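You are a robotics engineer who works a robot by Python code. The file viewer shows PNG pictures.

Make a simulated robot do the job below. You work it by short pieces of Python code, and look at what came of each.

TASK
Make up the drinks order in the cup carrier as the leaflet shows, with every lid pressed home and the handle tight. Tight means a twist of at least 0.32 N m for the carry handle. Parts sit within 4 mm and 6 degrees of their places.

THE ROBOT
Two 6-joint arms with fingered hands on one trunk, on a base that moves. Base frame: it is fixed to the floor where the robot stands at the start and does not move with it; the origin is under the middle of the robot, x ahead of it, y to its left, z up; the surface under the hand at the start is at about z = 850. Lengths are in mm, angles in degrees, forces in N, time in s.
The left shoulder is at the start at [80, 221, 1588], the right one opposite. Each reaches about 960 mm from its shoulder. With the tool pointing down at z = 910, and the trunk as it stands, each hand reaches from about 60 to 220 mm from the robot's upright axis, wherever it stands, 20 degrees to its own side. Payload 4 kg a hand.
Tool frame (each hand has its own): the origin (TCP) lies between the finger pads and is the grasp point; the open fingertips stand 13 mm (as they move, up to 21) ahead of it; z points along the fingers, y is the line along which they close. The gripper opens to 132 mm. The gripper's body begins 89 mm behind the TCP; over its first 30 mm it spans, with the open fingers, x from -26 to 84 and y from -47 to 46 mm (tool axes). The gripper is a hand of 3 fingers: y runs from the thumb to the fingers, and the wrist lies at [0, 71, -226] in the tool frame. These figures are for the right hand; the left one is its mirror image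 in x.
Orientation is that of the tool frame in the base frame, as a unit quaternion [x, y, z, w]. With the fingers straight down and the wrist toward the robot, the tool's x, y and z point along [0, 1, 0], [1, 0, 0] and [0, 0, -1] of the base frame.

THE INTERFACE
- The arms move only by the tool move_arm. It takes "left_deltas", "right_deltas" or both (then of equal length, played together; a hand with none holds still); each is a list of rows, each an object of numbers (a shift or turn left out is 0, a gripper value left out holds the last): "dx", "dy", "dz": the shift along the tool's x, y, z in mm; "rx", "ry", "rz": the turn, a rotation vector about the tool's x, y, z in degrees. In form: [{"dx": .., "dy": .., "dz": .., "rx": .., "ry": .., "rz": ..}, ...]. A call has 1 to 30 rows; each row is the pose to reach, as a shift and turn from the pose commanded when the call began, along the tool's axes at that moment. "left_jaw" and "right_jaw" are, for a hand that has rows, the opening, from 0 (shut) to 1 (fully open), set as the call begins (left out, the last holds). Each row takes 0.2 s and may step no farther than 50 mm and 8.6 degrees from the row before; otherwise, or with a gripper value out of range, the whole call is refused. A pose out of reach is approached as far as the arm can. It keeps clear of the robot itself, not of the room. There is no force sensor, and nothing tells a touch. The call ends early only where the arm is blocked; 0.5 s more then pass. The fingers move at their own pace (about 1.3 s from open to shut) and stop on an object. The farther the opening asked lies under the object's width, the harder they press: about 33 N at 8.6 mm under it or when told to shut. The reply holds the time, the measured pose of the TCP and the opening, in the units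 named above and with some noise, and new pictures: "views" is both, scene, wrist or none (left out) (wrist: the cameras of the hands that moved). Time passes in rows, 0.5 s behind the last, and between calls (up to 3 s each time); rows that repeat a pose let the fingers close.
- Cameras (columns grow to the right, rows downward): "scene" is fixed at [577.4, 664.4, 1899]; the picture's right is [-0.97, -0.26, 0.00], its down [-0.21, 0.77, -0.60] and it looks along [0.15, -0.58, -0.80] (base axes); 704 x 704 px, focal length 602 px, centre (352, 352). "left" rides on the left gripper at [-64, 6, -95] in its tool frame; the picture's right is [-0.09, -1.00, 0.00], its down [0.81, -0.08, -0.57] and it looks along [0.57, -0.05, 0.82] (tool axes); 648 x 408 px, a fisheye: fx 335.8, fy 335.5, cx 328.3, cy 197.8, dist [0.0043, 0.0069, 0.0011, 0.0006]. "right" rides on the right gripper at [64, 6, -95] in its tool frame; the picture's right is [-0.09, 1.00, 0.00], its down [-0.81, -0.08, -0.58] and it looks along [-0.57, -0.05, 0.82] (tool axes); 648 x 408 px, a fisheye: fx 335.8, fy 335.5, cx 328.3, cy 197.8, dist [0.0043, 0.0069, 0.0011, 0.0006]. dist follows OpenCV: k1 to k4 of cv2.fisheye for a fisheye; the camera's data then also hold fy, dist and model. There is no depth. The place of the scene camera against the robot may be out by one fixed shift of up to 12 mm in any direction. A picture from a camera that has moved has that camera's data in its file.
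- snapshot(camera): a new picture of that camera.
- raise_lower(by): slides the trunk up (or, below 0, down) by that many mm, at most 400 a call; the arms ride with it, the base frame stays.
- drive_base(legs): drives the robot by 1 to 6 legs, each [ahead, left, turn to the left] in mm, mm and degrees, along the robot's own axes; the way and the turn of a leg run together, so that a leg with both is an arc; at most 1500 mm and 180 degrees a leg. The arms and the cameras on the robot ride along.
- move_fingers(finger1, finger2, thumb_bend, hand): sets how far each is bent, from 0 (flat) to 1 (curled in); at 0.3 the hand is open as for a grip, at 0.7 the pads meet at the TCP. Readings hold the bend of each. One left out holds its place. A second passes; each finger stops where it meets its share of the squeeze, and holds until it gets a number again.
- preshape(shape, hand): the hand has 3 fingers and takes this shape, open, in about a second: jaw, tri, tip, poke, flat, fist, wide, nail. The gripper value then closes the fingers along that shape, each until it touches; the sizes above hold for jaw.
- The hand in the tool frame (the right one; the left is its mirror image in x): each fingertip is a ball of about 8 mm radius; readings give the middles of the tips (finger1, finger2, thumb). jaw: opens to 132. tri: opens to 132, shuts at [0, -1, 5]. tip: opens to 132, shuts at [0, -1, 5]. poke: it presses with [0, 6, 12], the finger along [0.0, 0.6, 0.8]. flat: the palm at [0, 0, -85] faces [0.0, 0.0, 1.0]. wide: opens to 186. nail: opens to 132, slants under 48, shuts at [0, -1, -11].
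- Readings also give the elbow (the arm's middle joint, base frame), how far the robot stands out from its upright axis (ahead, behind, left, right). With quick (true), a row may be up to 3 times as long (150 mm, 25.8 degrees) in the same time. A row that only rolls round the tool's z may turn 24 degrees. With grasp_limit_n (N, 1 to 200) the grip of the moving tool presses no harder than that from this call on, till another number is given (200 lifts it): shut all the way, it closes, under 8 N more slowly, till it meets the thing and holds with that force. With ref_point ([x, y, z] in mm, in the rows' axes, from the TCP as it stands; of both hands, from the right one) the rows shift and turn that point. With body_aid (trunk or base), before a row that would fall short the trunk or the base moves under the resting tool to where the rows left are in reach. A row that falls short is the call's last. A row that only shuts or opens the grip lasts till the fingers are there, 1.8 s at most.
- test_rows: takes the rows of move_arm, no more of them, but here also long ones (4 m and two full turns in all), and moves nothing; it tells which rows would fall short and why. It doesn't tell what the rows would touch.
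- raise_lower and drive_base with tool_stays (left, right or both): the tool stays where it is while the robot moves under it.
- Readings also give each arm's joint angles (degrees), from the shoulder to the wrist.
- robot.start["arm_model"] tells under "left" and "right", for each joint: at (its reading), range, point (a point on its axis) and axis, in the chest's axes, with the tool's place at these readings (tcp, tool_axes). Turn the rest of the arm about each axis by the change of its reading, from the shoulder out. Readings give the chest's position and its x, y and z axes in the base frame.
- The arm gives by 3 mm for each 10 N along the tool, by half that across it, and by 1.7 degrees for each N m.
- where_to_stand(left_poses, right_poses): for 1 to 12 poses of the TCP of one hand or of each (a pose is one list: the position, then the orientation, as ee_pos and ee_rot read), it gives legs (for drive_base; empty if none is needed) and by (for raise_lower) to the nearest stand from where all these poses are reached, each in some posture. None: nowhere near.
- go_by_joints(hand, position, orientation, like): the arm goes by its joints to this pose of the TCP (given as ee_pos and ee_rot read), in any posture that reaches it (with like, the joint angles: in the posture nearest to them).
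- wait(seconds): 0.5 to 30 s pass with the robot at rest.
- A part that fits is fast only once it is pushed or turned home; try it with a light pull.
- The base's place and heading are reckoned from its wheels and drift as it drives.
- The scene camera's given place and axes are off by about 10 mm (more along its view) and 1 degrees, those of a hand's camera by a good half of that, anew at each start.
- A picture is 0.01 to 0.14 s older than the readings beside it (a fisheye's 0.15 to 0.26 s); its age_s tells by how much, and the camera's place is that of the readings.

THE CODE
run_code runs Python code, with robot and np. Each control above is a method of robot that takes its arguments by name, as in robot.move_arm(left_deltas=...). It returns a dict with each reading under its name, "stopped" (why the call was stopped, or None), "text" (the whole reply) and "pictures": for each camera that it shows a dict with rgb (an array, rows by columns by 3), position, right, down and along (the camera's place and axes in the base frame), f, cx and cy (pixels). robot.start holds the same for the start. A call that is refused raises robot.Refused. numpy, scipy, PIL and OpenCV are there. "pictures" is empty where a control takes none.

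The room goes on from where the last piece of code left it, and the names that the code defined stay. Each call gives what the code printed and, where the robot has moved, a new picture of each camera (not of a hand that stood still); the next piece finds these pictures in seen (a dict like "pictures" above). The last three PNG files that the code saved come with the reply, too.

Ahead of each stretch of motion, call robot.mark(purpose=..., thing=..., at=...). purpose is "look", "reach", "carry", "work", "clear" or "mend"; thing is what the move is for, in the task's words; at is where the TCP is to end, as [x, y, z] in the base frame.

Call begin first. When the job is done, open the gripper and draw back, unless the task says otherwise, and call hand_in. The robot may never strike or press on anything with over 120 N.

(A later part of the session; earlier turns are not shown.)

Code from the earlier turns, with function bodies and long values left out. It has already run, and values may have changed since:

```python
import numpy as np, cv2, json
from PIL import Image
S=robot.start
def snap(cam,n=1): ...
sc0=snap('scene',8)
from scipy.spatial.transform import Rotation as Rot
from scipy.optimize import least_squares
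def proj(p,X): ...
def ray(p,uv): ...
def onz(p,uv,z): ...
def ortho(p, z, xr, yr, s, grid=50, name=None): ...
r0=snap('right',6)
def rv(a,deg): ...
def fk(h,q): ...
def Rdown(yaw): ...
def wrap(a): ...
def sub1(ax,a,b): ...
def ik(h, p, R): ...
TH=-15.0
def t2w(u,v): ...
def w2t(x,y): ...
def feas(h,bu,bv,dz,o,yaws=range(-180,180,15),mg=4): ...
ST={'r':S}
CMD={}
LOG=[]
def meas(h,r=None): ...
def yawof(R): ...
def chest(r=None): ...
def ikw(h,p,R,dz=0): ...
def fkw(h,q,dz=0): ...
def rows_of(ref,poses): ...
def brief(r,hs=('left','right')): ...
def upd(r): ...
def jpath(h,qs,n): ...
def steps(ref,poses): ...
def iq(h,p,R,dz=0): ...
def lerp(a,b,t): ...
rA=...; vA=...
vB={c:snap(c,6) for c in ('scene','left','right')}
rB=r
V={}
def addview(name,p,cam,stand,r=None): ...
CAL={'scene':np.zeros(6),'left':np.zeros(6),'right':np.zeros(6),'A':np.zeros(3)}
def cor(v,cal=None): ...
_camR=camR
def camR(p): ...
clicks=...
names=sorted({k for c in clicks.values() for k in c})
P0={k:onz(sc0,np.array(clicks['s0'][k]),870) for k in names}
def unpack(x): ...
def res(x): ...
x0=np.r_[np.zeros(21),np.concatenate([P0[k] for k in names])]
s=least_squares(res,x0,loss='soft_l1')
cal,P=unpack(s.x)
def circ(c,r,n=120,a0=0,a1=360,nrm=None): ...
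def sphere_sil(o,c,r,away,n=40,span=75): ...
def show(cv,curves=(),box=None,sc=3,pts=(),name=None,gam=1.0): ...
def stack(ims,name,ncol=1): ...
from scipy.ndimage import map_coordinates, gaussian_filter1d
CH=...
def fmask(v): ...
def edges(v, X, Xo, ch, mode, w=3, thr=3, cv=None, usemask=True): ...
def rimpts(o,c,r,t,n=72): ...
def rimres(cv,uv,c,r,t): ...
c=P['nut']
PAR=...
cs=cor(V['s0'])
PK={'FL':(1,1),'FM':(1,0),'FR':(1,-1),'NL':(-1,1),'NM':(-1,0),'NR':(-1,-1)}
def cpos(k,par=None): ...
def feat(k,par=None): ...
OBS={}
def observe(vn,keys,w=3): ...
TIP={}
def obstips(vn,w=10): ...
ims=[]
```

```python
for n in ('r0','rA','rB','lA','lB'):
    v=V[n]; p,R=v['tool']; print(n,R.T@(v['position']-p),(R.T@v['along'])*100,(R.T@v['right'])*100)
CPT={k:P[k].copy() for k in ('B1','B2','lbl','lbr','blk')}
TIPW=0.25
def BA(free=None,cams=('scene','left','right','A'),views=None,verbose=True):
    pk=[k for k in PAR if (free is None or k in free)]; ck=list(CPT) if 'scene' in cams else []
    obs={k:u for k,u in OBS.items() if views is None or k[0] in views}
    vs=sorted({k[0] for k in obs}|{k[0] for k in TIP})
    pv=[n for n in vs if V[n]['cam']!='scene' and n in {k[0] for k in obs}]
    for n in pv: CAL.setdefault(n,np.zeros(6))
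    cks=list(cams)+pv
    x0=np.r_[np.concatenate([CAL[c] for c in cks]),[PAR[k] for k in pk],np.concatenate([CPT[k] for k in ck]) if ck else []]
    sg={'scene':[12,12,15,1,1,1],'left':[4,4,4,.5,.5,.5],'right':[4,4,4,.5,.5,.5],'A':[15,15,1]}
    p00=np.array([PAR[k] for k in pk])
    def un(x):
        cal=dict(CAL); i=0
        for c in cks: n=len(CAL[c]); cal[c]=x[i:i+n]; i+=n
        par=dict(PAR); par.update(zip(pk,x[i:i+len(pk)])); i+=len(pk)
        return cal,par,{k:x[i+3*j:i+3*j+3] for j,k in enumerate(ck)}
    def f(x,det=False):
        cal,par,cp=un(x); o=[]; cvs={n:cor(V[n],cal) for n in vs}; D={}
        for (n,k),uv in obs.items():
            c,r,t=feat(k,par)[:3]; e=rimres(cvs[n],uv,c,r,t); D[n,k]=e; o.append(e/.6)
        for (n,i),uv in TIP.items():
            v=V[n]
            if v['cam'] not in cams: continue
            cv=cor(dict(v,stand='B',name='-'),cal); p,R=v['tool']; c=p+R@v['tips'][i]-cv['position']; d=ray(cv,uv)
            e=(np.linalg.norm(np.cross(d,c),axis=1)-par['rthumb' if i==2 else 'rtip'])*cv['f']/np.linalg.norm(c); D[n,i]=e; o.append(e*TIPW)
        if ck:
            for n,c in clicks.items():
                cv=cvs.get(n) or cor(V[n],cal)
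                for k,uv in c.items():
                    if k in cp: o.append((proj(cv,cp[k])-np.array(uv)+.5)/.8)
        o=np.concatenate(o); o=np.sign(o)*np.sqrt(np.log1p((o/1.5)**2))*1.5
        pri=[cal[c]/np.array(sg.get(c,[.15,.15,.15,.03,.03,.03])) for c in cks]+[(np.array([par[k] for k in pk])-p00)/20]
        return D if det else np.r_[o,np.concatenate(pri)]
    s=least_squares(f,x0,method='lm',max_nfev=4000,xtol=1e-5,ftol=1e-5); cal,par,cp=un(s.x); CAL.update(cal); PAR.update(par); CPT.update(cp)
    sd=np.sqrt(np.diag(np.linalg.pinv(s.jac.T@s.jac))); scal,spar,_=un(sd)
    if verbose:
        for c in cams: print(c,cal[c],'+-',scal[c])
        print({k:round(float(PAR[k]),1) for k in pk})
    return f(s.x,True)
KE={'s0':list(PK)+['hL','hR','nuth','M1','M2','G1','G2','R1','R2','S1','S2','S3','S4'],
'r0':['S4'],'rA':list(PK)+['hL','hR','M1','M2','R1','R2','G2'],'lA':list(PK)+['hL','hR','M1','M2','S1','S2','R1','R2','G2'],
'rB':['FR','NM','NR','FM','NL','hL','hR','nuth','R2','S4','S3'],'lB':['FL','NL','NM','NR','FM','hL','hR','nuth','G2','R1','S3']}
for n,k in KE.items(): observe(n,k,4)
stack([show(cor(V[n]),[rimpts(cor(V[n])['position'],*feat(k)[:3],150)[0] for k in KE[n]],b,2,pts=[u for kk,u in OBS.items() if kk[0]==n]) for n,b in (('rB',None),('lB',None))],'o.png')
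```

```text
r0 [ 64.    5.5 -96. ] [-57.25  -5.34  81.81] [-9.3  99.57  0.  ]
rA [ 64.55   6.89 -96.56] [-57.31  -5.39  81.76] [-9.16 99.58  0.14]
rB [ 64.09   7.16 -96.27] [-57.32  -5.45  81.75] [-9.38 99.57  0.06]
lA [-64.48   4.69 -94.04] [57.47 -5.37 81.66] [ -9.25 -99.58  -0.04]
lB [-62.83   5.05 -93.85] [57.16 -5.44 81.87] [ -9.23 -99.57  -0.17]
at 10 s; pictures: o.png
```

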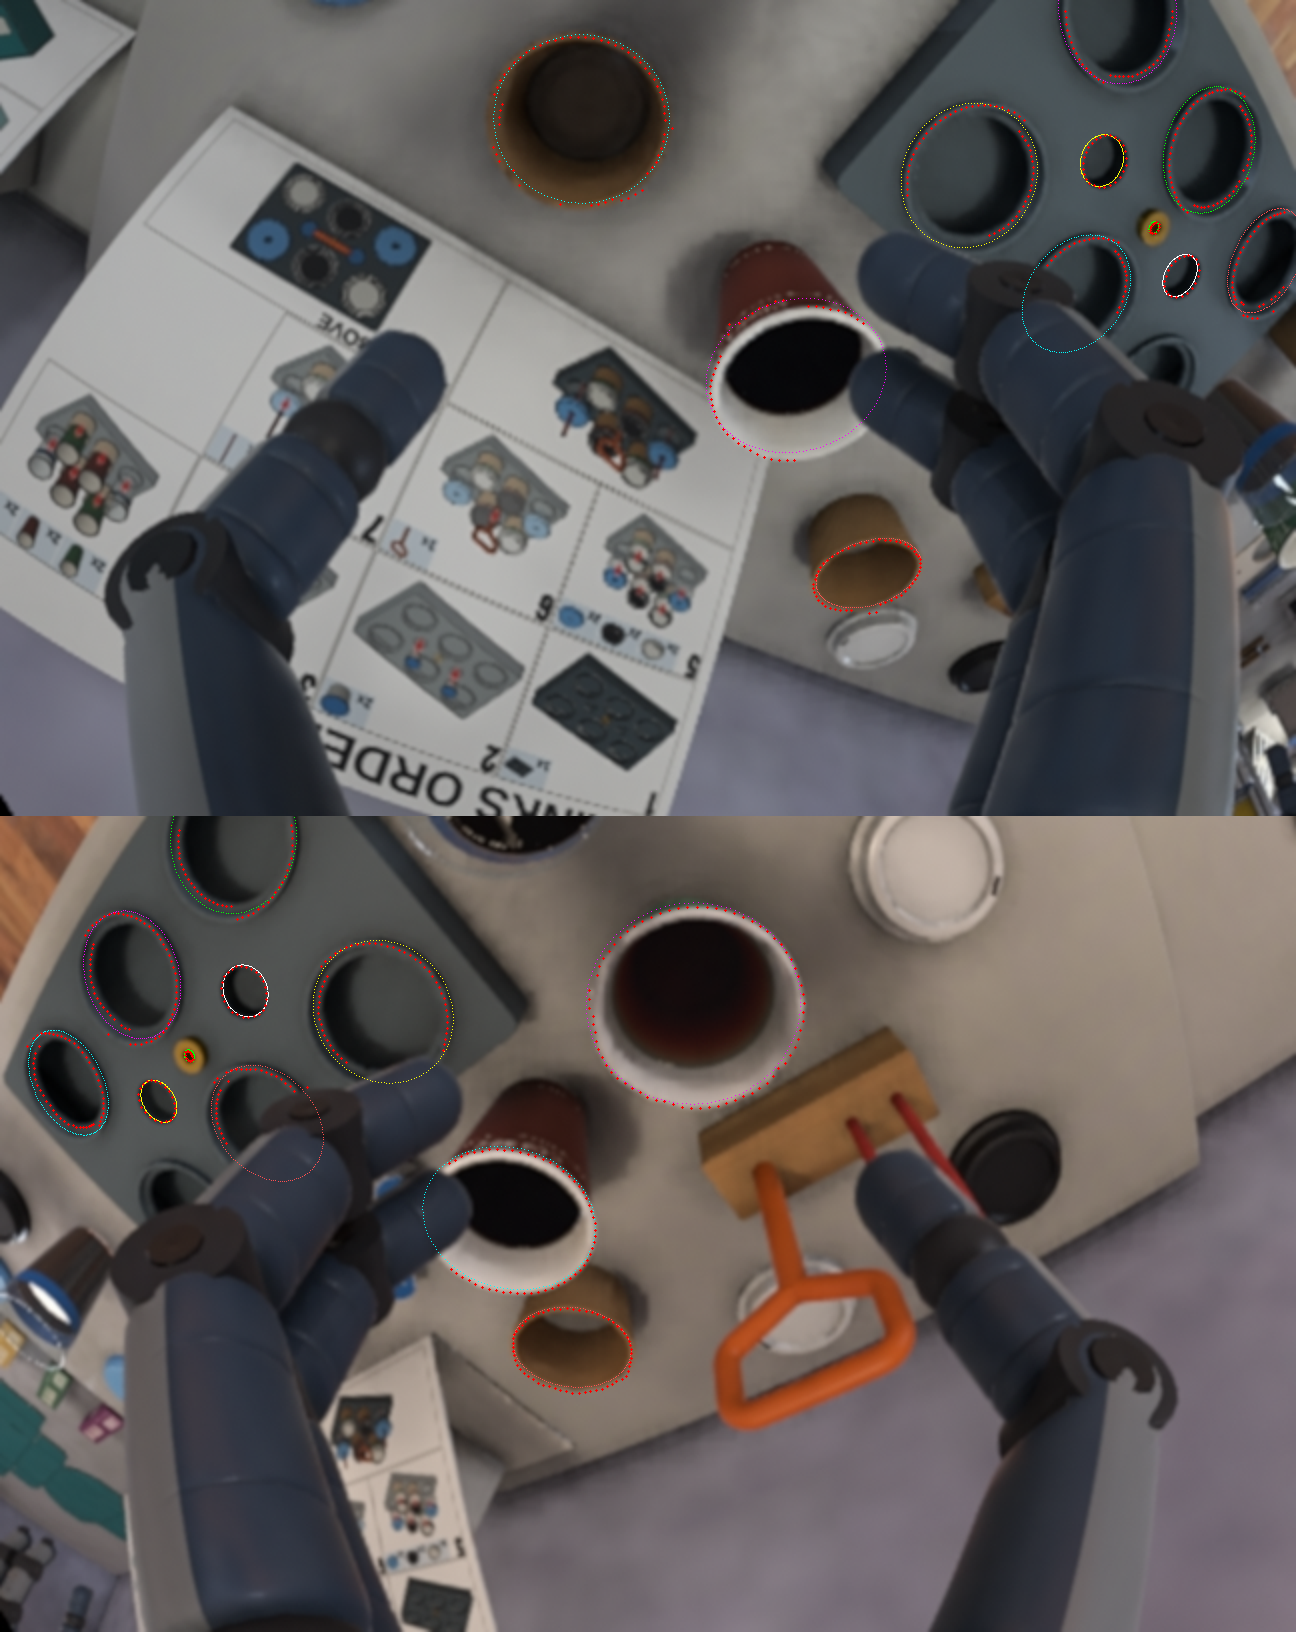

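```python
MR={'right':_camR(dict(right=(-0.093,0.9957,0),down=(-0.8145,-0.0761,-0.575),along=(-0.5725,-0.0534,0.8181))),
    'left':_camR(dict(right=(-0.093,-0.9957,0),down=(0.8145,-0.0761,-0.575),along=(0.5725,-0.0534,0.8181)))}
MP={'right':np.array([64,6,-95.]),'left':np.array([-64,6,-95.])}
def toolcam(v,h=None):
    h=h or v['cam']; R=_camR(v).T@MR[h]; return np.asarray(v['position'],float)-R@MP[h],R
for n in ('r0','rA','rB','lA','lB'):
    V[n]['tool_read']=V[n]['tool']; V[n]['tool']=toolcam(V[n]); print(n,V[n]['tool'][0]-V[n]['tool_read'][0])
PAR['rring']=40.
import time; t0=time.time()
for it in range(2):
    D=BA(verbose=it==1)
    for n,k in KE.items(): observe(n,k,2.5)
    for vn in ('r0','rA','rB','lA','lB'): obstips(vn,3)
D=BA()
print(time.time()-t0)
print({f'{a}.{b}':round(float(np.median(abs(e))),2) for (a,b),e in D.items()})
print(CPT)
```

```text
r0 [-0.5  0.   1. ]
rA [-0.91  0.34  1.61]
rB [-0.46  0.94  1.33]
lA [ 0.69  1.17 -0.78]
lB [ 1.47 -0.24 -1.22]
scene [-8.79 -4.11  8.29  1.5   0.23 -0.08] +- [1.64 1.51 1.35 0.07 0.08 0.06]
left [-1.07  1.   -3.63  0.4  -0.15 -0.36] +- [0.28 0.33 0.71 0.04 0.04 0.05]
right [ 1.08  1.95  4.22  0.25 -0.24  0.06] +- [0.24 0.31 0.5  0.04 0.05 0.04]
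A [ 3.76 -2.3   0.42] +- [0.37 0.67 0.04]
{'cx': 703.1, 'cy': 3.1, 'cyaw': -15.4, 'du': 66.4, 'dv': 115.9, 'dh': 57.7, 'zring': 889.3, 'rring': 37.2, 'ztop': 889.3, 'rhole': 15.8, 'znut': 897.4, 'rnut': 11.5, 'rnh': 3.3, 'zpod': 877.0, 'rpod': 17.9, 'zcup': 964.0, 'rcup': 40.8, 'tcup': 3.1, 'zsl': 905.8, 'rsl': 42.7, 'zliq': 935.0, 'rliq': 37.0, 'M1x': 871.5, 'M1y': -14.8, 'M2x': 899.1, 'M2y': -85.8, 'G1x': 819.9, 'G1y': 367.4, 'G2x': 912.9, 'G2y': 221.0, 'R1x': 914.6, 'R1y': 79.6, 'R2x': 855.5, 'R2y': -191.4, 'S1x': 737.5, 'S1y': 469.7, 'S2x': 676.3, 'S2y': 262.3, 'S3x': 1026.5, 'S3y': -29.0, 'S4x': 788.2, 'S4y': -331.4, 'rtip': 7.7, 'rthumb': 8.1}
scene [-8.78 -4.23  8.15  1.5   0.23 -0.07] +- [1.64 1.51 1.36 0.07 0.08 0.06]
left [-1.07  1.01 -3.76  0.39 -0.15 -0.36] +- [0.28 0.33 0.72 0.04 0.04 0.05]
right [ 1.02  1.98  4.16  0.25 -0.25  0.07] +- [0.24 0.31 0.51 0.04 0.05 0.04]
A [ 3.74 -2.38  0.42] +- [0.38 0.67 0.04]
{'cx': 703.0, 'cy': 3.1, 'cyaw': -15.4, 'du': 66.4, 'dv': 115.8, 'dh': 57.8, 'zring': 889.3, 'rring': 37.1, 'ztop': 889.3, 'rhole': 15.8, 'znut': 897.4, 'rnut': 11.5, 'rnh': 3.3, 'zpod': 877.0, 'rpod': 17.9, 'zcup': 964.0, 'rcup': 40.8, 'tcup': 3.1, 'zsl': 905.9, 'rsl': 42.7, 'zliq': 935.0, 'rliq': 37.0, 'M1x': 871.4, 'M1y': -14.8, 'M2x': 899.1, 'M2y': -85.8, 'G1x': 819.8, 'G1y': 367.4, 'G2x': 912.9, 'G2y': 221.1, 'R1x': 914.5, 'R1y': 79.7, 'R2x': 855.4, 'R2y': -191.4, 'S1x': 737.4, 'S1y': 469.7, 'S2x': 676.2, 'S2y': 262.3, 'S3x': 1026.5, 'S3y': -28.9, 'S4x': 788.3, 'S4y': -331.4, 'rtip': 7.7, 'rthumb': 8.1}
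54.49119162559509
{'s0.FL': 0.37, 's0.FM': 0.16, 's0.FR': 0.24, 's0.NL': 0.33, 's0.NM': 0.2, 's0.NR': 0.14, 's0.hL': 0.18, 's0.hR': 0.22, 's0.nuth': 0.27, 's0.M1': 0.05, 's0.M2': 0.1, 's0.G1': 0.12, 's0.G2': 0.17, 's0.R1': 0.11, 's0.R2': 0.12, 's0.S1': 0.27, 's0.S2': 0.16, 's0.S3': 0.22, 's0.S4': 0.33, 'r0.S4': 0.28, 'rA.FL': 0.36, 'rA.FM': 0.26, 'rA.FR': 0.31, 'rA.NL': 0.37, 'rA.NM': 0.47, 'rA.NR': 0.4, 'rA.hL': 0.14, 'rA.hR': 0.15, 'rA.M1': 0.16, 'rA.M2': 0.25, 'rA.R1': 0.15, 'rA.R2': 0.22, 'rA.G2': 0.14, 'lA.FL': 0.42, 'lA.FM': 0.39, 'lA.FR': 0.42, 'lA.NL': 0.34, 'lA.NM': 0.46, 'lA.NR': 0.28, 'lA.hL': 0.34, 'lA.hR': 0.29, 'lA.M1': 0.2, 'lA.M2': 0.33, 'lA.S1': 0.38, 'lA.S2': 0.12, 'lA.R1': 0.13, 'lA.R2': 0.19, 'lA.G2': 0.1, 'rB.FR': 0.55, 'rB.NM': 0.3, 'rB.NR': 0.34, 'rB.FM': 0.18, 'rB.NL': 0.32, 'rB.hL': 0.08, 'rB.hR': 0.21, 'rB.nuth': 0.18, 'rB.R2': 0.13, 'rB.S4': 0.47, 'rB.S3': 0.25, 'lB.FL': 0.7, 'lB.NL': 0.26, 'lB.NM': 0.27, 'lB.NR': 0.53, 'lB.FM': 0.34, 'lB.hL': 0.12, 'lB.hR': 0.13, 'lB.nuth': 0.12, 'lB.G2': 0.18, 'lB.R1': 0.12, 'lB.S3': 0.43, 'r0.0': 0.94, 'r0.1': 0.58, 'r0.2': 0.87, 'rA.0': 1.7, 'rA.1': 1.17, 'rA.2': 0.64, 'rB.0': 1.34, 'rB.1': 0.95, 'rB.2': 0.45, 'lA.0': 0.91, 'lA.1': 0.32, 'lA.2': 0.66, 'lB.0': 0.56, 'lB.1': 0.98, 'lB.2': 1.06}
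{'B1': array([ 491.36, -467.96,  865.39]), 'B2': array([ 724.72, -495.88,  858.55]), 'lbl': array([ 957.12, -147.13,  847.64]), 'lbr': array([ 843.23, -546.32,  856.15]), 'blk': array([1035.89,  268.74,  848.43])}
at 10 s; pictures: none, as the robot has not moved
```

```python
for k in [k for k in OBS if k[1] in PK]: OBS.pop(k)
def ontoolx(v,uv,x):
    cv=cor(dict(v,stand='B',name='-')); p,R=v['tool']; o=R.T@(cv['position']-p); d=R.T@ray(cv,np.array(uv)-.5); return o+d*(x-o[0])/d[0]
print('open132',ontoolx(V['r0'],(590,213),23),ontoolx(V['r0'],(557,145),21),ontoolx(V['r0'],(88,275),11))
print('open72',ontoolx(V['rB'],(588,212),23),ontoolx(V['rB'],(512,141),21),ontoolx(V['rB'],(84,275),11))
cs=cor(V['s0'])
def T(p): return np.r_[w2t(p[0],p[1]),p[2:]]
def W(u,v,z): return np.r_[t2w(u,v),z]
for k,uv,z in (('C1',(301.5,456.5),975),('C2',(446,244.5),975),('C1liq',(303,460.5),945),('C2liq',(445,251.5),945),('W1',(189,509.5),853),('W2',(164,364),853),('K1',(109.3,439),853),('K2',(498,278.5),853),('B1',(514.3,240.5),853),('B2',(421.5,218.5),853),('Hbase',(201.3,400),882),('T2',(170.3,436.5),882),('T1',(181.3,424.5),882)):
    print(k,T(onz(cs,np.array(uv)-.5,z)))
for k in ('M1','M2','G1','G2','R1','R2','S1','S2','S3','S4'): print(k,w2t(PAR[k+'x'],PAR[k+'y']))
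for k in list(PK)+['hL','hR','nut']: print(k,w2t(*cpos(k)))
def frange(h,p,dz,mg=4):
    ys=np.arange(60,301,5); ok=[]
    for y in ys:
        s=[m for q,m in ikw(h,np.array(p,float),Rdown(y+TH),dz) if q[5]<0]; ok.append(bool(s) and s[0]>mg)
    out=[];st=None
    for y,o in zip(list(ys)+[305],ok+[False]):
        if o and st is None: st=y
        if not o and st is not None: out.append(f'{wrap(st)}..{wrap(y-5)}'); st=None
    return ' '.join(out)
for h,k,zs in (('right','M1',(880,1000)),('right','M2',(880,)),('right','hL',(900,)),('right','S4',(900,)),('right','S3',(900,)),('left','S3',(900,)),('left','S1',(900,)),('left','S2',(900,1050)),('right','NR',(940,1100)),('left','NR',(960,1100)),('left','NM',(940,1100)),('left','NL',(960,1100)),('right','NL',(980,1050)),('left','FL',(960,1100)),('left','G1',(960,1100))):
    xy=cpos(k) if k in list(PK)+['hL','hR'] else (PAR[k+'x'],PAR[k+'y'])
    for z in zs: print(h,k,z,[frange(h,[*xy,z],dz) for dz in (0,-60,-120,-180)])
```

```text
open132 [ 23.    54.57 -52.06] [ 21.    67.48 -20.16] [ 11.   -57.5  -48.65]
open72 [ 23.    54.28 -51.69] [ 21.    53.67 -17.07] [ 11.   -58.96 -48.71]
C1 [694.   453.52 975.  ]
C2 [ 695.06 -117.96  975.  ]
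C1liq [697.37 447.61 945.  ]
C2liq [ 697.56 -126.84  945.  ]
W1 [851.72 596.99 853.  ]
W2 [1097.94  375.11  853.  ]
K1 [1074.52  563.24  853.  ]
K2 [ 583.19 -197.43  853.  ]
B1 [ 596.01 -333.35  853.  ]
B2 [ 826.74 -291.    853.  ]
Hbase [959.21 416.12 882.  ]
T2 [959.88 508.29 882.  ]
T1 [958.33 478.02 882.  ]
M1 [845.57 211.27]
M2 [890.65 149.86]
G1 [696.8  567.11]
G2 [824.57 449.85]
R1 [862.76 313.65]
R2 [875.83  36.5 ]
S1 [590.69 644.58]
S2 [585.29 428.37]
S3 [999.01 237.74]
S4 [ 847.18 -116.13]
FL [745.46 300.31]
FM [744.6  184.47]
FR [743.73  68.63]
NL [612.73 301.3 ]
NM [611.86 185.46]
NR [611.    69.62]
hL [678.66 242.72]
hR [677.8  127.21]
nut [678.23 184.96]
right M1 880 ['110..-155 -140..-60', '60..-160 -140..-60', '95..-160 -135..-60', '110..-160 -135..-60']
right M1 1000 ['95..-160 -135..-60', '110..-160 -135..-60', '125..-160 -135..-60', '135..-165 -135..-75']
right M2 880 ['110..-165 -150..-65', '65..-165 -145..-60', '80..-170 -145..-60', '100..-170 -145..-60']
right hL 900 ['90..-140 -125..-60', '115..-145 -120..-60', '130..-145 -120..-60', '140..-145 -120..-60']
right S4 900 ['60..165 -180..-60', '60..160 -175..-70', '70..160 -175..-85', '85..160 -175..-100']
right S3 900 ['', '-175..-160 -145..-130', '145..-165 -145..-90', '120..-165 -140..-70']
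left S3 900 ['140..160 175..-170', '95..155 175..-125', '65..155 175..-95', '60..155 -180..-65']
left S1 900 ['110..-135 -115..-60', '125..-135 -115..-60', '140..-135 -115..-60', '155..-140 -115..-60']
left S2 900 ['70..-175 -160..-60', '90..-175 -160..-60', '100..-175 -160..-75', '115..-175 -160..-90']
left S2 1050 ['110..-175 -160..-80', '120..130 -105..-95', '', '']
right NR 940 ['100..-155 -140..-60', '115..-160 -140..-60', '130..-160 -140..-65', '140..-175 -120..-80']
right NR 1100 ['135..-160 -135..-75', '', '', '']
left NR 960 ['60..115 135..-125', '60..110 135..-140', '60..110 135..-155', '60..110 140..-165']
left NR 1100 ['60..110 135..-155', '60..110 140..-170', '75..105 140..175', '']
left NM 940 ['60..125 145..-110', '60..125 145..-125', '60..125 150..-140', '65..125 150..-150']
left NM 1100 ['60..125 150..-145', '75..115 155..-160', '', '']
left NL 960 ['60..150 165..-95', '65..150 170..-110', '80..150 170..-125', '90..95 -135..-135']
left NL 1100 ['85..150 170..-125', '', '', '']
right NL 980 ['130..-130 -110..-60', '145..-130 -110..-60', '160..-135 -105..-60', '170..-135 -105..-60']
right NL 1050 ['150..-130 -110..-60', '160..-135 -105..-60', '175..-135 -105..-60', '-170..-140 -100..-70']
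left FL 960 ['60..155 175..-85', '70..155 175..-100', '85..155 -180..-110', '95..150 -180..-125']
left FL 1100 ['90..155 -180..-115', '100..150 -180..-130', '120..150 -175..-145', '']
left G1 960 ['105..-160 -140..-60', '115..-160 -135..-60', '130..-160 -135..-65', '140..-160 -135..-80']
left G1 1100 ['135..-160 -135..-70', '145..-165 -135..-85', '165..-165 -130..-100', '']
at 10 s; pictures: none, as the robot has not moved
```

```python
def orthoT(cv,z,c,hu,hv,s,circles=(),yaw=None,grid=0,gam=1.):
    yaw=np.radians(PAR['cyaw'] if yaw is None else yaw); eu=np.array([np.cos(yaw),np.sin(yaw),0]); ev=np.array([-np.sin(yaw),np.cos(yaw),0])
    us=np.arange(hu,-hu,-1/s); vs=np.arange(hv,-hv,-1/s); P_=np.r_[c[:2],z]+us[:,None,None]*eu+vs[None,:,None]*ev
    uv=proj(cv,P_).astype(np.float32); o=cv2.remap(cv['f32'].astype(np.float32),uv[...,0],uv[...,1],cv2.INTER_CUBIC)
    o=np.ascontiguousarray((255*(np.clip(o,0,255)/255)**gam).astype(np.uint8))
    cols=[(255,255,0),(0,255,0),(255,0,255),(0,255,255),(255,80,80)]
    for i,(cc,r) in enumerate(circles):
        d=np.r_[np.asarray(cc)[:2]-c[:2],0]; cx=(hv-d@ev)*s; cy=(hu-d@eu)*s
        for a in np.linspace(0,2*np.pi,int(max(24,r*s*0.7)),endpoint=False): cv2.circle(o,(int(round(cx+r*s*np.cos(a))),int(round(cy+r*s*np.sin(a)))),1 if s>=4 else 0,cols[i%5],-1)
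    if grid:
        for a in np.arange(-(hu//grid)*grid,hu,grid):
            for b in np.arange(-(hv//grid)*grid,hv,grid): cv2.circle(o,(int(round((hv-b)*s)),int(round((hu-a)*s))),1,(255,0,0) if (a%50 or b%50) else (255,255,0),-1)
    return o
Image.fromarray(orthoT(cor(V['s0']),889.3,cpos('nut'),140,195,4,[(cpos(k),r) for k in PK for r in (35,45)],grid=10,gam=.6)).save('o.png')
```

```text
at 10 s; pictures: o.png
```

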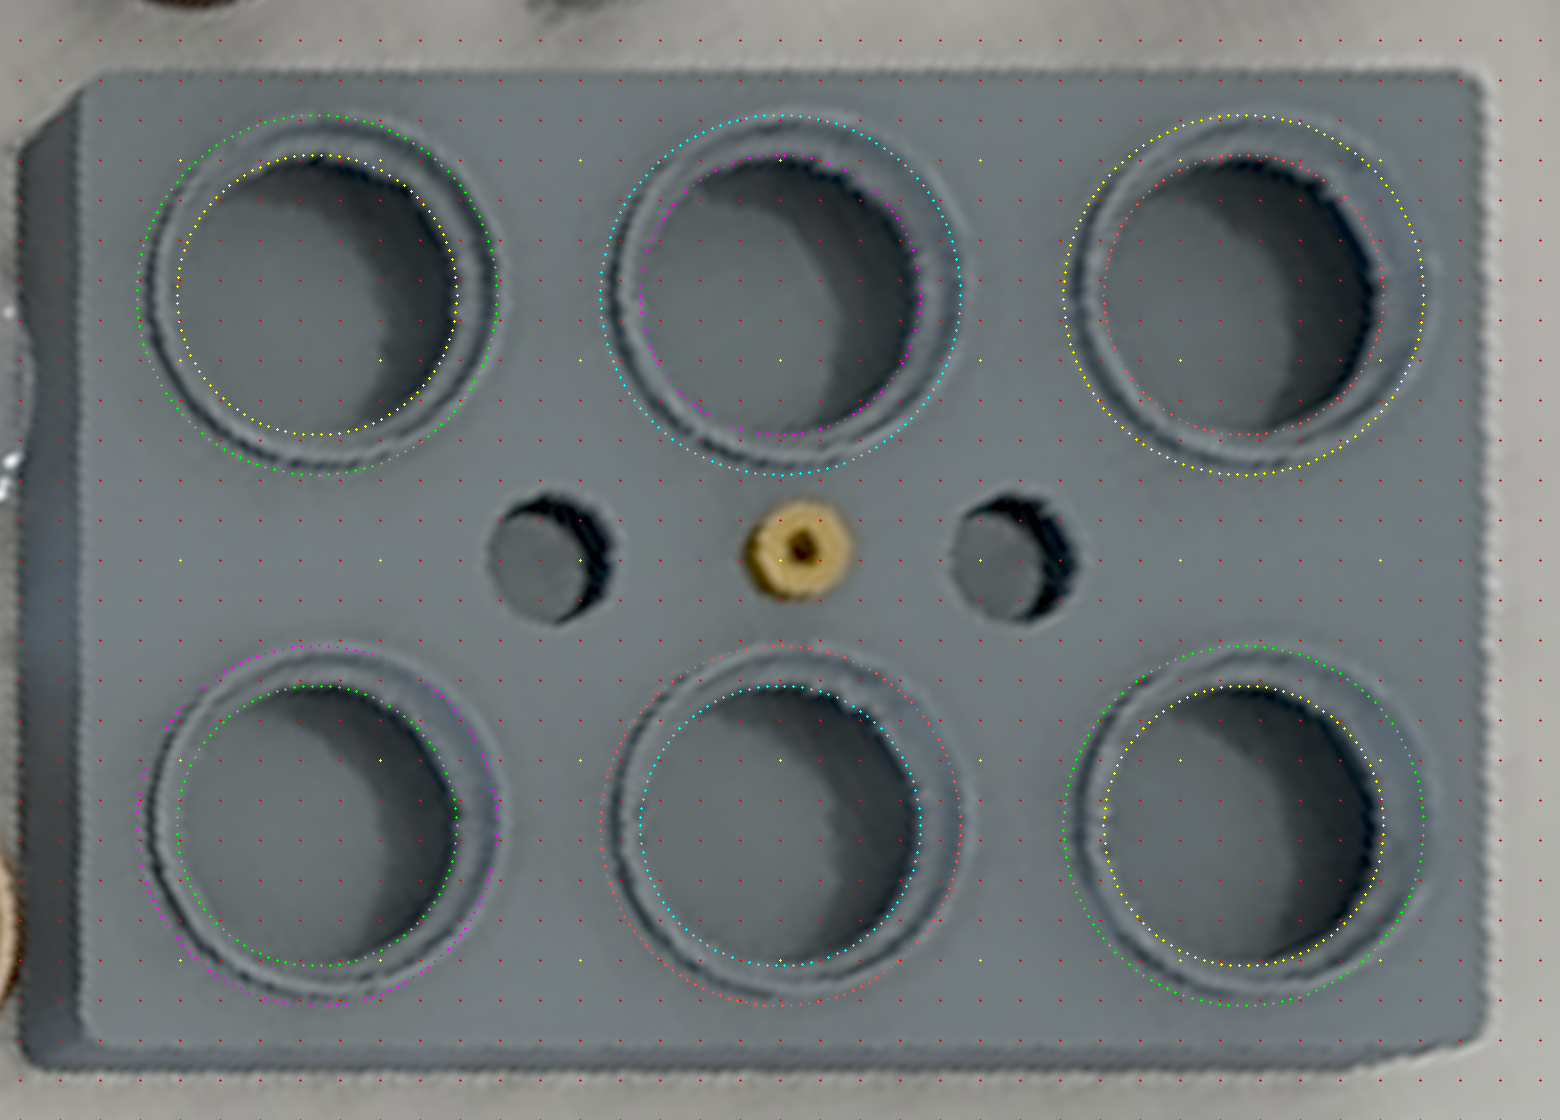

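```python
ZT=849.
def cur(h):
    return toolcam(robot.snapshot(camera=h)['pictures'][h],h)
def RT(yT): return Rdown(yT+TH)
def plan(start,wps,acc=450.,wmax=40.):
    # wps: (pos, R or table yaw, speed, blend radius)
    Ps=[np.array(start[0],float)]+[np.array(w[0],float) for w in wps]
    Rs=[start[1]]+[(RT(w[1]) if np.isscalar(w[1]) else w[1]) for w in wps]
    n=len(wps); rv_=[np.degrees(Rot.from_matrix(Rs[i].T@Rs[i+1]).as_rotvec()) for i in range(n)]
    L=[max(np.linalg.norm(Ps[i+1]-Ps[i]),np.linalg.norm(rv_[i])/wmax*wps[i][2]*0.5,1e-3) for i in range(n)]
    def at(i,t): return Ps[i]+(Ps[i+1]-Ps[i])*t,Rs[i]@Rot.from_rotvec(np.radians(rv_[i])*t).as_matrix()
    b=[0]+[min(wps[i][3] if len(wps[i])>3 else 0,L[i]*(.5 if i else .9),L[i+1]*(.5 if i+1<n-1 else .9)) for i in range(n-1)]+[0]
    D=[];vm=[]
    for i in range(n):
        t0,t1=b[i]/L[i],1-b[i+1]/L[i]
        for t in np.linspace(t0,t1,max(2,int(L[i]*(t1-t0)/2)+2))[:-1 if i<n-1 else None]: D.append(at(i,t)); vm.append(wps[i][2])
        if i<n-1 and b[i+1]>0:
            A,Bm,C=at(i,t1),at(i,1),at(i+1,b[i+1]/L[i+1])
            d1=Bm[0]-A[0]; d2=C[0]-Bm[0]; ang=np.arccos(np.clip(d1@d2/(np.linalg.norm(d1)*np.linalg.norm(d2)+1e-9),-1,1))
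            vc=np.sqrt(acc*1.5*b[i+1]/max(np.tan(ang/2),.05))
            for t in np.linspace(0,1,max(4,int(b[i+1])))[:-1]: D.append(lerp(lerp(A,Bm,t),lerp(Bm,C,t),t)); vm.append(min(vc,max(wps[i][2],wps[i+1][2])))
    P_=np.array([d[0] for d in D]); RR=Rot.from_matrix([d[1] for d in D]); dp=np.linalg.norm(np.diff(P_,axis=0),axis=1); da=np.degrees((RR[:-1].inv()*RR[1:]).magnitude())
    ds=np.maximum(np.maximum(dp,da*4),1e-6); vm=np.array(vm,float)
    v=np.r_[np.minimum(vm[:-1]*ds/np.maximum(dp,1e-9),wmax*ds/np.maximum(da,1e-9)),0]; v=np.minimum(v,240); v[0]=0
    for i in range(len(ds)): v[i+1]=min(v[i+1],np.sqrt(v[i]**2+2*acc*ds[i]))
    for i in range(len(ds)-1,-1,-1): v[i]=min(v[i],np.sqrt(v[i+1]**2+2*acc*ds[i]))
    t=np.r_[0,np.cumsum(2*ds/np.maximum(v[:-1]+v[1:],5.))]; N=max(1,int(np.ceil(t[-1]/.2))); out=[]
    for k in range(1,N+1):
        x=np.interp(t[-1]*k/N,t,np.arange(len(t))); i=min(int(x),len(t)-2); out.append(lerp(D[i],D[i+1],x-i))
    return out
# obstacles: frusta (x,y,z0,z1,r0,r1), boxes in the table frame, capsules
OB={}
def setob(k,xy,z0,z1,r0,r1): OB[k]=('f',np.array(xy[:2],float),z0,z1,r0,r1)
for k in ('G1','G2','R1','R2'): setob(k,(PAR[k+'x'],PAR[k+'y']),ZT,967,30,44.5)
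setob('C1',t2w(695,452),ZT,980,30,47); setob('C2',t2w(696,-121),ZT,980,30,47)
for k in ('S1','S2','S3','S4'): setob(k,(PAR[k+'x'],PAR[k+'y']),ZT,906,38,44)
for k in ('M1','M2'): setob(k,(PAR[k+'x'],PAR[k+'y']),ZT,877,15,19.5)
for k,uv in dict(W1=(851.7,597),W2=(1098,375),K1=(1074.5,563),K2=(583,-197.4),B1=(596,-333.4),B2=(826.7,-291)).items(): setob(k,t2w(*uv),ZT,868,48,42)
for k in PK: setob('ring'+k,cpos(k),889,895,45,45)
setob('nut',cpos('nut'),889,898,12,12)
OB['carrier']=('b',np.array([678.2-123,185-177,ZT]),np.array([678.2+123,185+177,889.5]))
OB['block']=('b',np.array([932,380,ZT]),np.array([986,530,883]))
OB['handle']=('b',np.array([950,355,883]),np.array([970,477,1050]))
setob('T1',t2w(959,478),883,1015,4,4); setob('T2',t2w(959,508),883,1015,4,4)
OB['leaf']=('leaf',)
def sdf(o,X):
    if o[0]=='f':
        _,c,z0,z1,r0,r1=o; rho=np.linalg.norm(X[:,:2]-c,axis=1); z=X[:,2]
        a=np.array([r0,z0]); b=np.array([r1,z1]); Q=np.stack([rho,z],1); t=np.clip((Q-a)@(b-a)/((b-a)@(b-a)),0,1); d=np.linalg.norm(Q-a-t[:,None]*(b-a),axis=1)
        d=np.minimum(d,np.hypot(np.maximum(rho-r1,0),z-z1)); ins=(z<z1)&(z>z0)&(rho<r0+(r1-r0)*(z-z0)/(z1-z0)); return np.where(ins,-d,d)
    Y=np.c_[np.stack(w2t(X[:,0],X[:,1]),1),X[:,2]]
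    if o[0]=='b':
        q=np.maximum(o[1]-Y,Y-o[2]); return np.linalg.norm(np.maximum(q,0),axis=1)+np.minimum(q.max(1),0)
    dn=np.maximum(((955+(Y[:,2]-ZT)*LEAFK)-Y[:,0])/np.hypot(1,LEAFK),0); return np.sqrt(dn**2+np.maximum(Y[:,1]-112,0)**2+np.maximum(-315-Y[:,1],0)**2+np.maximum(Y[:,2]-LEAFZ,0)**2)
cs=cor(V['s0']); o_=cs['position']; d_=ray(cs,np.array([212,190.])); k_=(107.5-T(o_)[1])/T(d_)[1]; tl=T(o_+d_*k_); print('leaflet top left',tl); LEAFK=(tl[0]-962)/(tl[2]-ZT); LEAFZ=tl[2]+5
def handpts(h,w):
    yt=w/2+8; P_=[];r_=[]
    def seg(a,b,ra,rb,n):
        for t in np.linspace(0,1,n): P_.append(np.array(a)+(np.array(b)-np.array(a))*t); r_.append(ra+(rb-ra)*t)
    for x,sg,e in ((12,1,0),(-12,1,0),(0,-1,3)):
        k2=(x,sg*(33.5+.46*yt+e*.5),-18); k1=(x,sg*(54.5+e),-51)
        seg((x,sg*yt,5),k2,8,9,5); seg(k2,k1,9,11,5); seg(k1,(x,sg*36,-92),11,11,5)
    for y in (-20,0,20): seg((0,y,-112),(0,y,-125),27,27,2)
    seg((0,20,-160),(0,71,-226),48,55,4); sx=1 if h=='right' else -1
    seg((sx*68,6,-108),(sx*40,6,-130),20,20,3)
    return np.array(P_),np.array(r_)
def clear(h,poses,w,skip=(),held=None,top=4):
    P_,r_=handpts(h,w)
    if held is not None: P_=np.vstack([P_,held]); r_=np.r_[r_,np.zeros(len(held))]
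    dense=[poses[0]]+[lerp(a,b,t) for a,b in zip(poses,poses[1:]) for t in (.25,.5,.75,1)]
    X=np.concatenate([p+P_@R.T for p,R in dense]); rr=np.tile(r_,len(dense)); o={'table':float((X[:,2]-rr).min()-ZT)}
    for k,ob in OB.items():
        if k not in skip: o[k]=float((sdf(ob,X)-rr).min())
    return {k:round(v) for k,v in sorted(o.items(),key=lambda kv:kv[1])[:top]}
def heldpts(r0,r1,zb,zt):  # tool z of bottom and top
    return np.vstack([circ((0,0,zb+(zt-zb)*t),r0+(r1-r0)*t,24) for t in (0,.5,1)]+[[[0,0,zb]]])
def jcheck(h,poses,dz=0):
    qp=np.array(ST['r'][h+'_joint angles']); mm=99; jump=0; ez=1e9
    for i,(p,R) in enumerate(poses):
        s=ikw(h,p,R,dz)
        if not s: return f'row {i} out of reach'
        q,m=min(s,key=lambda x:np.abs(x[0]-qp).max()); 
        if i or not dz: jump=max(jump,np.abs(q-qp).max())
        mm=min(mm,m); qp=q; ez=min(ez,fkw(h,q,dz)[2][3][2])
    return f'margin {mm:.0f} maxstep {jump:.0f} elbow z {ez:.0f} q {qp.round()}'
def armpts(h,p,R,w=100):
    q=iq(h,p,R); pts=fkw(h,q)[2]; P_,r_=handpts(h,w); t=np.linspace(0,1,8)[:,None]
    return np.vstack([p+P_@R.T,pts[5]+(pts[3]-pts[5])*t,pts[3]+(pts[1]-pts[3])*t]),np.r_[r_,np.full(16,55.)]
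def armgap(PL,PR):
    n=max(len(PL),len(PR)); g=1e9
    for i in range(n):
        a,ra=armpts('left',*PL[min(i,len(PL)-1)]); b,rb=armpts('right',*PR[min(i,len(PR)-1)])
        g=min(g,(np.linalg.norm(a[:,None]-b[None],axis=2)-ra[:,None]-rb[None]).min())
    return round(g)
def run(paths,refs,jaw={},hold=0,quiet=False,**kw):
    n=max(len(p) for p in paths.values())+hold; paths={h:list(p)+[p[-1]]*(n-len(p)) for h,p in paths.items()}; refs=dict(refs)
    for h in paths:
        a,b=steps(refs[h],paths[h]); assert a<=50 and b<=24,(h,a,b)
    assert n<=30,n
    args={h+'_deltas':rows_of(refs[h],paths[h]) for h in paths}; args.update({h+'_jaw':float(np.clip(w/132,0,1)) for h,w in jaw.items()})
    r=upd(robot.move_arm(**args,**kw))
    for h in paths: CMD[h]=paths[h][-1]
    if r['stopped']: print('STOPPED',r['stopped'])
    if not quiet:
        for h in paths:
            p,R=cur(h); print(f"t={r['time']} {h}: T{T(p)} err {T(p-CMD[h][0])} yawT {wrap(yawof(R)-TH):.1f} tilt {np.degrees(T(R[:,2])[:2])} grip {r[h+'_grip_width']} chestz {r['chest position'][2]}")
    return r
def xy(k): return np.array([PAR[k+'x'],PAR[k+'y']])
cR,cL=cur('right'),cur('left')
PRr=plan(cR,[(W(800,120,1050),126,220,60),(np.r_[xy('M1'),950],125,150)])
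PLl=plan(cL,[(W(650,480,1060),-130,200)])
print(len(PRr),len(PLl),jcheck('right',PRr),jcheck('left',PLl),clear('right',PRr,60),clear('left',PLl,72),armgap(PLl,PRr))
for y in (115,120,125,130,135): print(y,clear('right',[(np.r_[xy('M1'),z],RT(y)) for z in (950,915,881)],52,skip=('M1',)))
```

```text
leaflet top left [1115.2   107.5  1109.28]
12 7 margin 16 maxstep 9 elbow z 1213 q [-39.  23.   0.  60. -40. -87. -82.] margin 16 maxstep 6 elbow z 1210 q [  11.  -27.    0.  131.  -25.  -73. -141.] {'R1': 12, 'carrier': 49, 'R2': 56, 'ringFM': 57} {'C1': 69, 'G1': 81, 'G2': 121, 'S2': 141} 155
115 {'R1': 1, 'carrier': 6, 'M2': 11, 'table': 19}
120 {'carrier': 3, 'R1': 4, 'M2': 10, 'table': 19}
125 {'carrier': 1, 'R1': 8, 'M2': 9, 'table': 19}
130 {'carrier': -2, 'M2': 9, 'R1': 13, 'table': 19}
135 {'carrier': -3, 'M2': 10, 'R1': 17, 'table': 19}
at 10 s; pictures: none, as the robot has not moved
```

```python
m1=w2t(*xy('M1'))
PRr=plan(cR,[(W(805,110,1050),122,220,60),(W(m1[0]-2,m1[1]-10,945),118,150)])
PLl=plan(cL,[(W(640,480,1050),-130,150)])
print(jcheck('right',PRr),jcheck('left',PLl),clear('right',PRr,60),clear('left',PLl,110),armgap(PLl,PRr))
robot.mark(purpose='reach',thing='milk pod',at=list(map(float,np.r_[xy('M1'),882])))
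r=run({'right':PRr,'left':PLl},{'right':cR,'left':cL},jaw={'right':47,'left':104})
def view(name,cam,n=4):
    d=addview(name,snap(cam,n),cam,'B',ST['r'])
    if cam!='scene': d['tool_read']=d['tool']; d['tool']=toolcam(d)
    return d
view('r1','right'); view('l1','left')
for n in ('r1','l1'): print(V[n]['tool'][0]-V[n]['tool_read'][0],V[n]['tips'])
ks=['M1','M2','R1','R2','S3','hL','hR','nuth']
show(cor(V['r1']),[rimpts(cor(V['r1'])['position'],*feat(k)[:3],100)[0] for k in ks],None,2.4,name='o.png',gam=.8);
```

```text
margin 14 maxstep 8 elbow z 1214 q [-38.  23.   0.  58. -39. -90. -77.] margin 16 maxstep 5 elbow z 1210 q [  11.  -28.    0.  131.  -25.  -71. -140.] {'R1': 16, 'carrier': 44, 'R2': 46, 'ringFM': 51} {'C1': 64, 'G1': 70, 'G2': 117, 'S2': 131} 164
t=14.3 right: T[842.32 201.53 945.2 ] err [-1.25  0.26  0.2 ] yawT 118.2 tilt [-0.01  0.01] grip 46.6 chestz 1586.9
t=14.3 left: T[ 638.46  477.25 1050.48] err [-1.54 -2.75  0.48] yawT -129.9 tilt [0.08 0.  ] grip 104.6 chestz 1586.9
[-0.32  2.15  1.2 ] [[ 12.   31.5   4.8]
 [-11.   31.2   5. ]
 [  0.4 -31.8   4.2]]
[ 0.32 -2.16 -1.12] [[-12.3  59.7   6.4]
 [ 12.5  59.2   6. ]
 [ -0.2 -61.4   3.9]]
at 14 s; pictures: scene, right, left, o.png
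```

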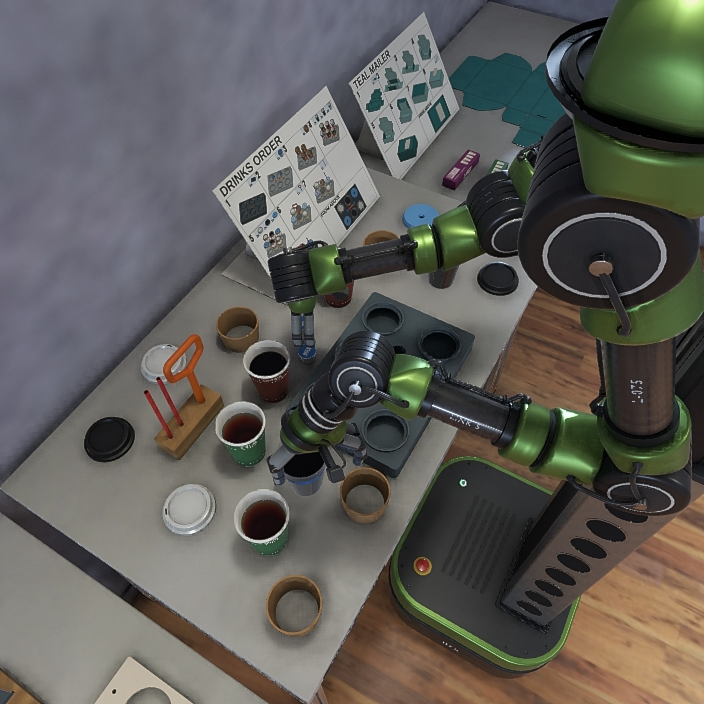

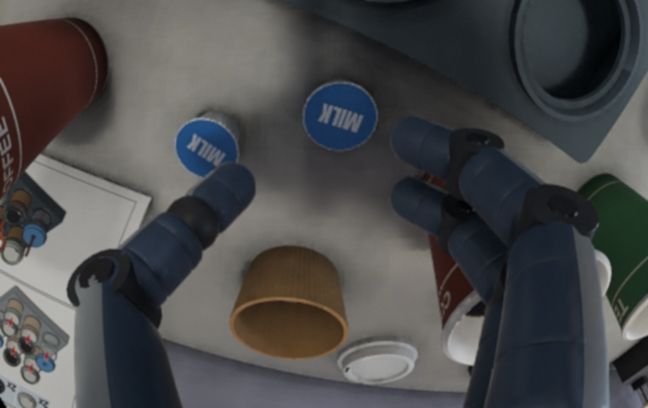

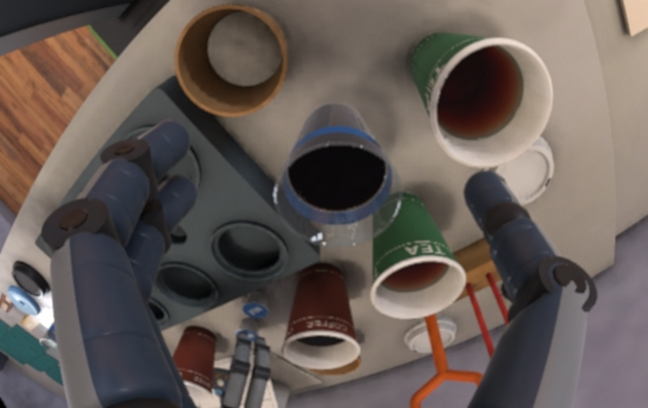

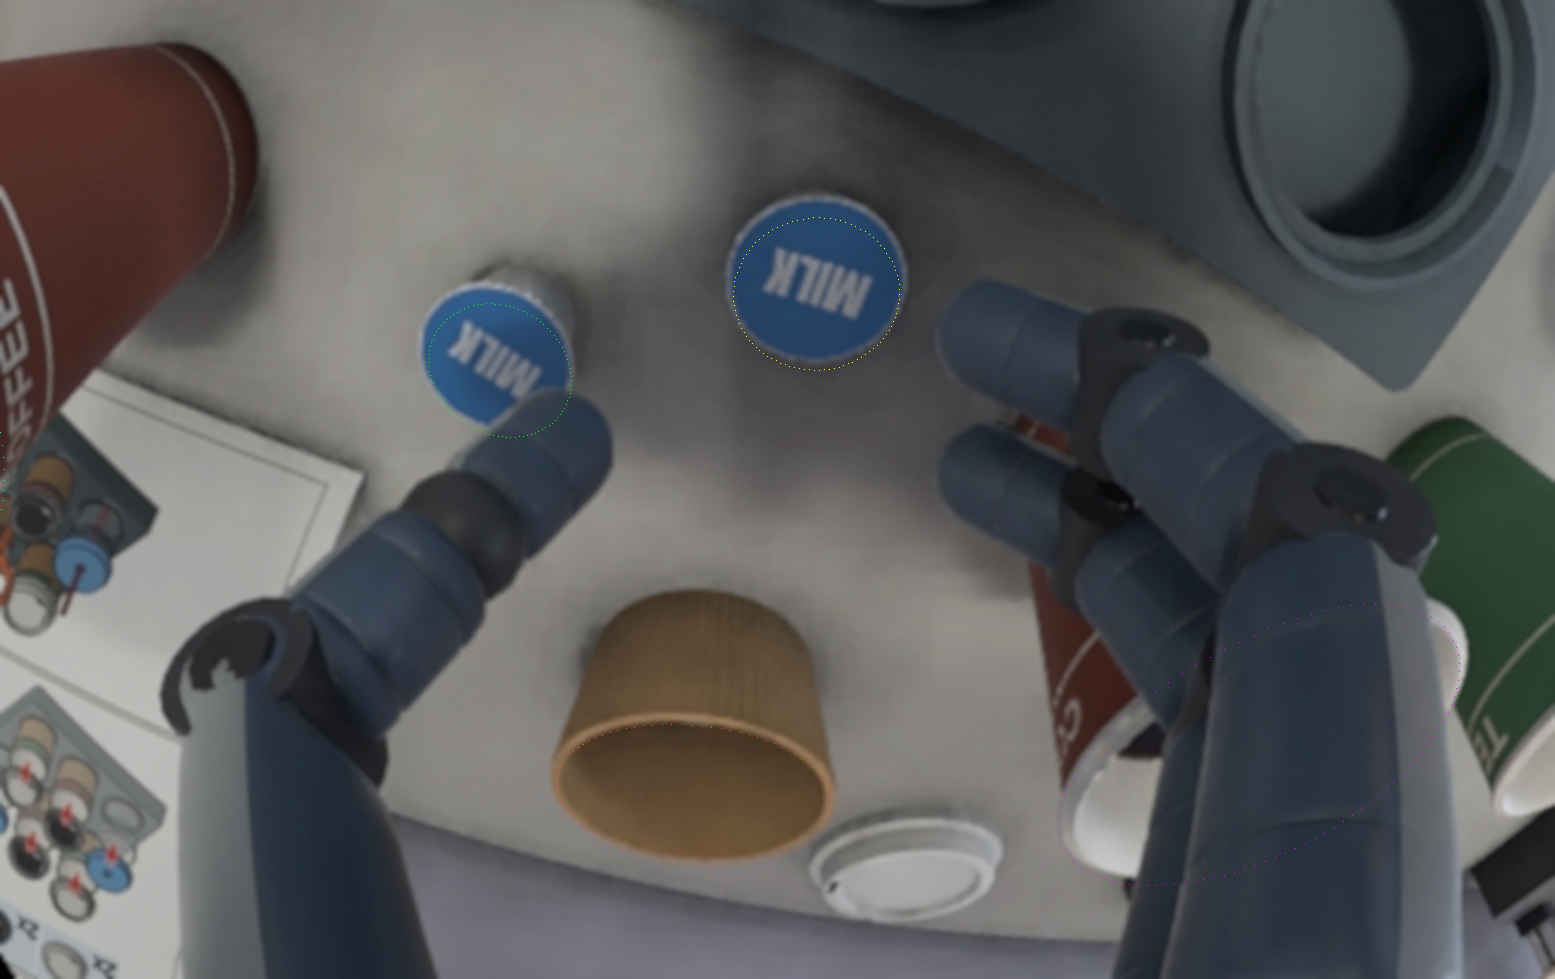

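```python
for h in ('right','left'):
    print(h,'reply',ST['r'][h+'_ee_pos'],'snap',cur(h)[0],'seen',toolcam(seen[h],h)[0],'cmd',CMD[h][0])
r=upd(robot.wait(seconds=0.5))
for h in ('right','left'):
    print(h,'reply',r[h+'_ee_pos'],'snap',cur(h)[0],'fk',fkw(h,r[h+'_joint angles'])[0])
print(r['chest position'],r['chest axes'],LOG[-2]['chest position'],LOG[-2]['chest axes'])
KE['r1']=['M1','M2','S3']; KE['l1']=['G1','G2','R1','S2','M1']
observe('r1',KE['r1'],9); observe('l1',KE['l1'],6); obstips('r1',5); obstips('l1',5)
for k in KE: KE[k]=[a for a in KE[k] if a not in PK]
D=BA(verbose=False)
for n in ('r1','l1'): observe(n,KE[n],3)
D=BA()
print({f'{a}.{b}':round(float(np.median(abs(e))),2) for (a,b),e in D.items() if np.median(abs(e))>.35})
print({k:v for k,v in CAL.items() if k in V})
```

```text
right reply [866.1, -25.5, 944.0] snap [865.78 -23.35 945.2 ] seen [865.78 -23.35 945.2 ] cmd [866.92 -23.92 945.  ]
left reply [739.9, 297.9, 1051.6] snap [ 740.22  295.74 1050.48] seen [ 740.22  295.74 1050.48] cmd [ 742.43  298.   1050.  ]
right reply [866.1, -25.7, 943.8] snap [865.8  -23.45 945.11] fk [863.64 -24.68 945.41]
left reply [739.9, 297.9, 1051.6] snap [ 740.22  295.74 1050.48] fk [ 736.65  297.1  1052.92]
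[357.8, 73.6, 1586.9] [[0.9683, -0.2499, -0.0014], [0.2499, 0.9683, -0.0008], [0.0015, 0.0004, 1.0]] [357.8, 73.7, 1586.9] [[0.9683, -0.2499, -0.0014], [0.2499, 0.9683, -0.0008], [0.0016, 0.0004, 1.0]]
scene [-8.31 -6.02 11.04  1.58  0.17  0.16] +- [1.64 1.57 1.09 0.07 0.08 0.06]
left [-0.86  1.   -3.64  0.25 -0.01 -0.18] +- [0.25 0.29 0.52 0.04 0.04 0.04]
right [ 0.67  2.14  4.62  0.15 -0.45  0.24] +- [0.21 0.26 0.44 0.04 0.05 0.04]
A [ 3.31 -4.15  0.44] +- [0.32 0.64 0.04]
{'cx': 701.0, 'cy': 1.8, 'cyaw': -15.3, 'du': 66.4, 'dv': 115.8, 'dh': 57.7, 'zring': 889.3, 'rring': 37.1, 'ztop': 889.8, 'rhole': 15.8, 'znut': 898.0, 'rnut': 11.5, 'rnh': 3.3, 'zpod': 877.3, 'rpod': 18.3, 'zcup': 963.6, 'rcup': 41.3, 'tcup': 2.6, 'zsl': 905.7, 'rsl': 42.3, 'zliq': 935.0, 'rliq': 37.0, 'M1x': 868.5, 'M1y': -15.0, 'M2x': 896.3, 'M2y': -86.0, 'G1x': 817.2, 'G1y': 366.1, 'G2x': 910.8, 'G2y': 220.4, 'R1x': 912.6, 'R1y': 79.1, 'R2x': 854.4, 'R2y': -191.3, 'S1x': 734.4, 'S1y': 467.6, 'S2x': 674.0, 'S2y': 260.0, 'S3x': 1023.8, 'S3y': -28.7, 'S4x': 787.5, 'S4y': -331.5, 'rtip': 7.6, 'rthumb': 8.2}
{'s0.S4': 0.39, 'lA.hL': 0.37, 'lA.S1': 0.38, 'lB.S3': 0.47, 'r1.S3': 0.45, 'l1.S2': 0.51, 'r0.0': 0.76, 'r0.2': 0.71, 'rA.0': 1.55, 'rA.1': 1.43, 'rA.2': 0.39, 'rB.0': 1.32, 'rB.1': 1.39, 'rB.2': 0.46, 'lA.0': 1.15, 'lA.1': 0.6, 'lA.2': 0.87, 'lB.0': 0.8, 'lB.1': 1.04, 'lB.2': 1.18, 'r1.1': 0.97, 'r1.2': 2.43, 'l1.0': 3.44, 'l1.1': 2.35, 'l1.2': 1.9}
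{'lA': array([-0.05, -0.12,  0.02,  0.02,  0.01,  0.02]), 'lB': array([-0.41, -0.38, -0.11, -0.01,  0.07,  0.02]), 'r0': array([-0.09,  0.12, -0.11, -0.01,  0.02,  0.03]), 'rA': array([ 0.14, -0.01, -0.  ,  0.03,  0.02, -0.06]), 'rB': array([-0.15, -0.21,  0.04, -0.04, -0.  ,  0.04]), 'l1': array([ 0.21,  0.45,  0.08, -0.02, -0.06, -0.03]), 'r1': array([ 0.35,  0.14,  0.09,  0.03, -0.02,  0.  ])}
at 15 s; pictures: scene
```

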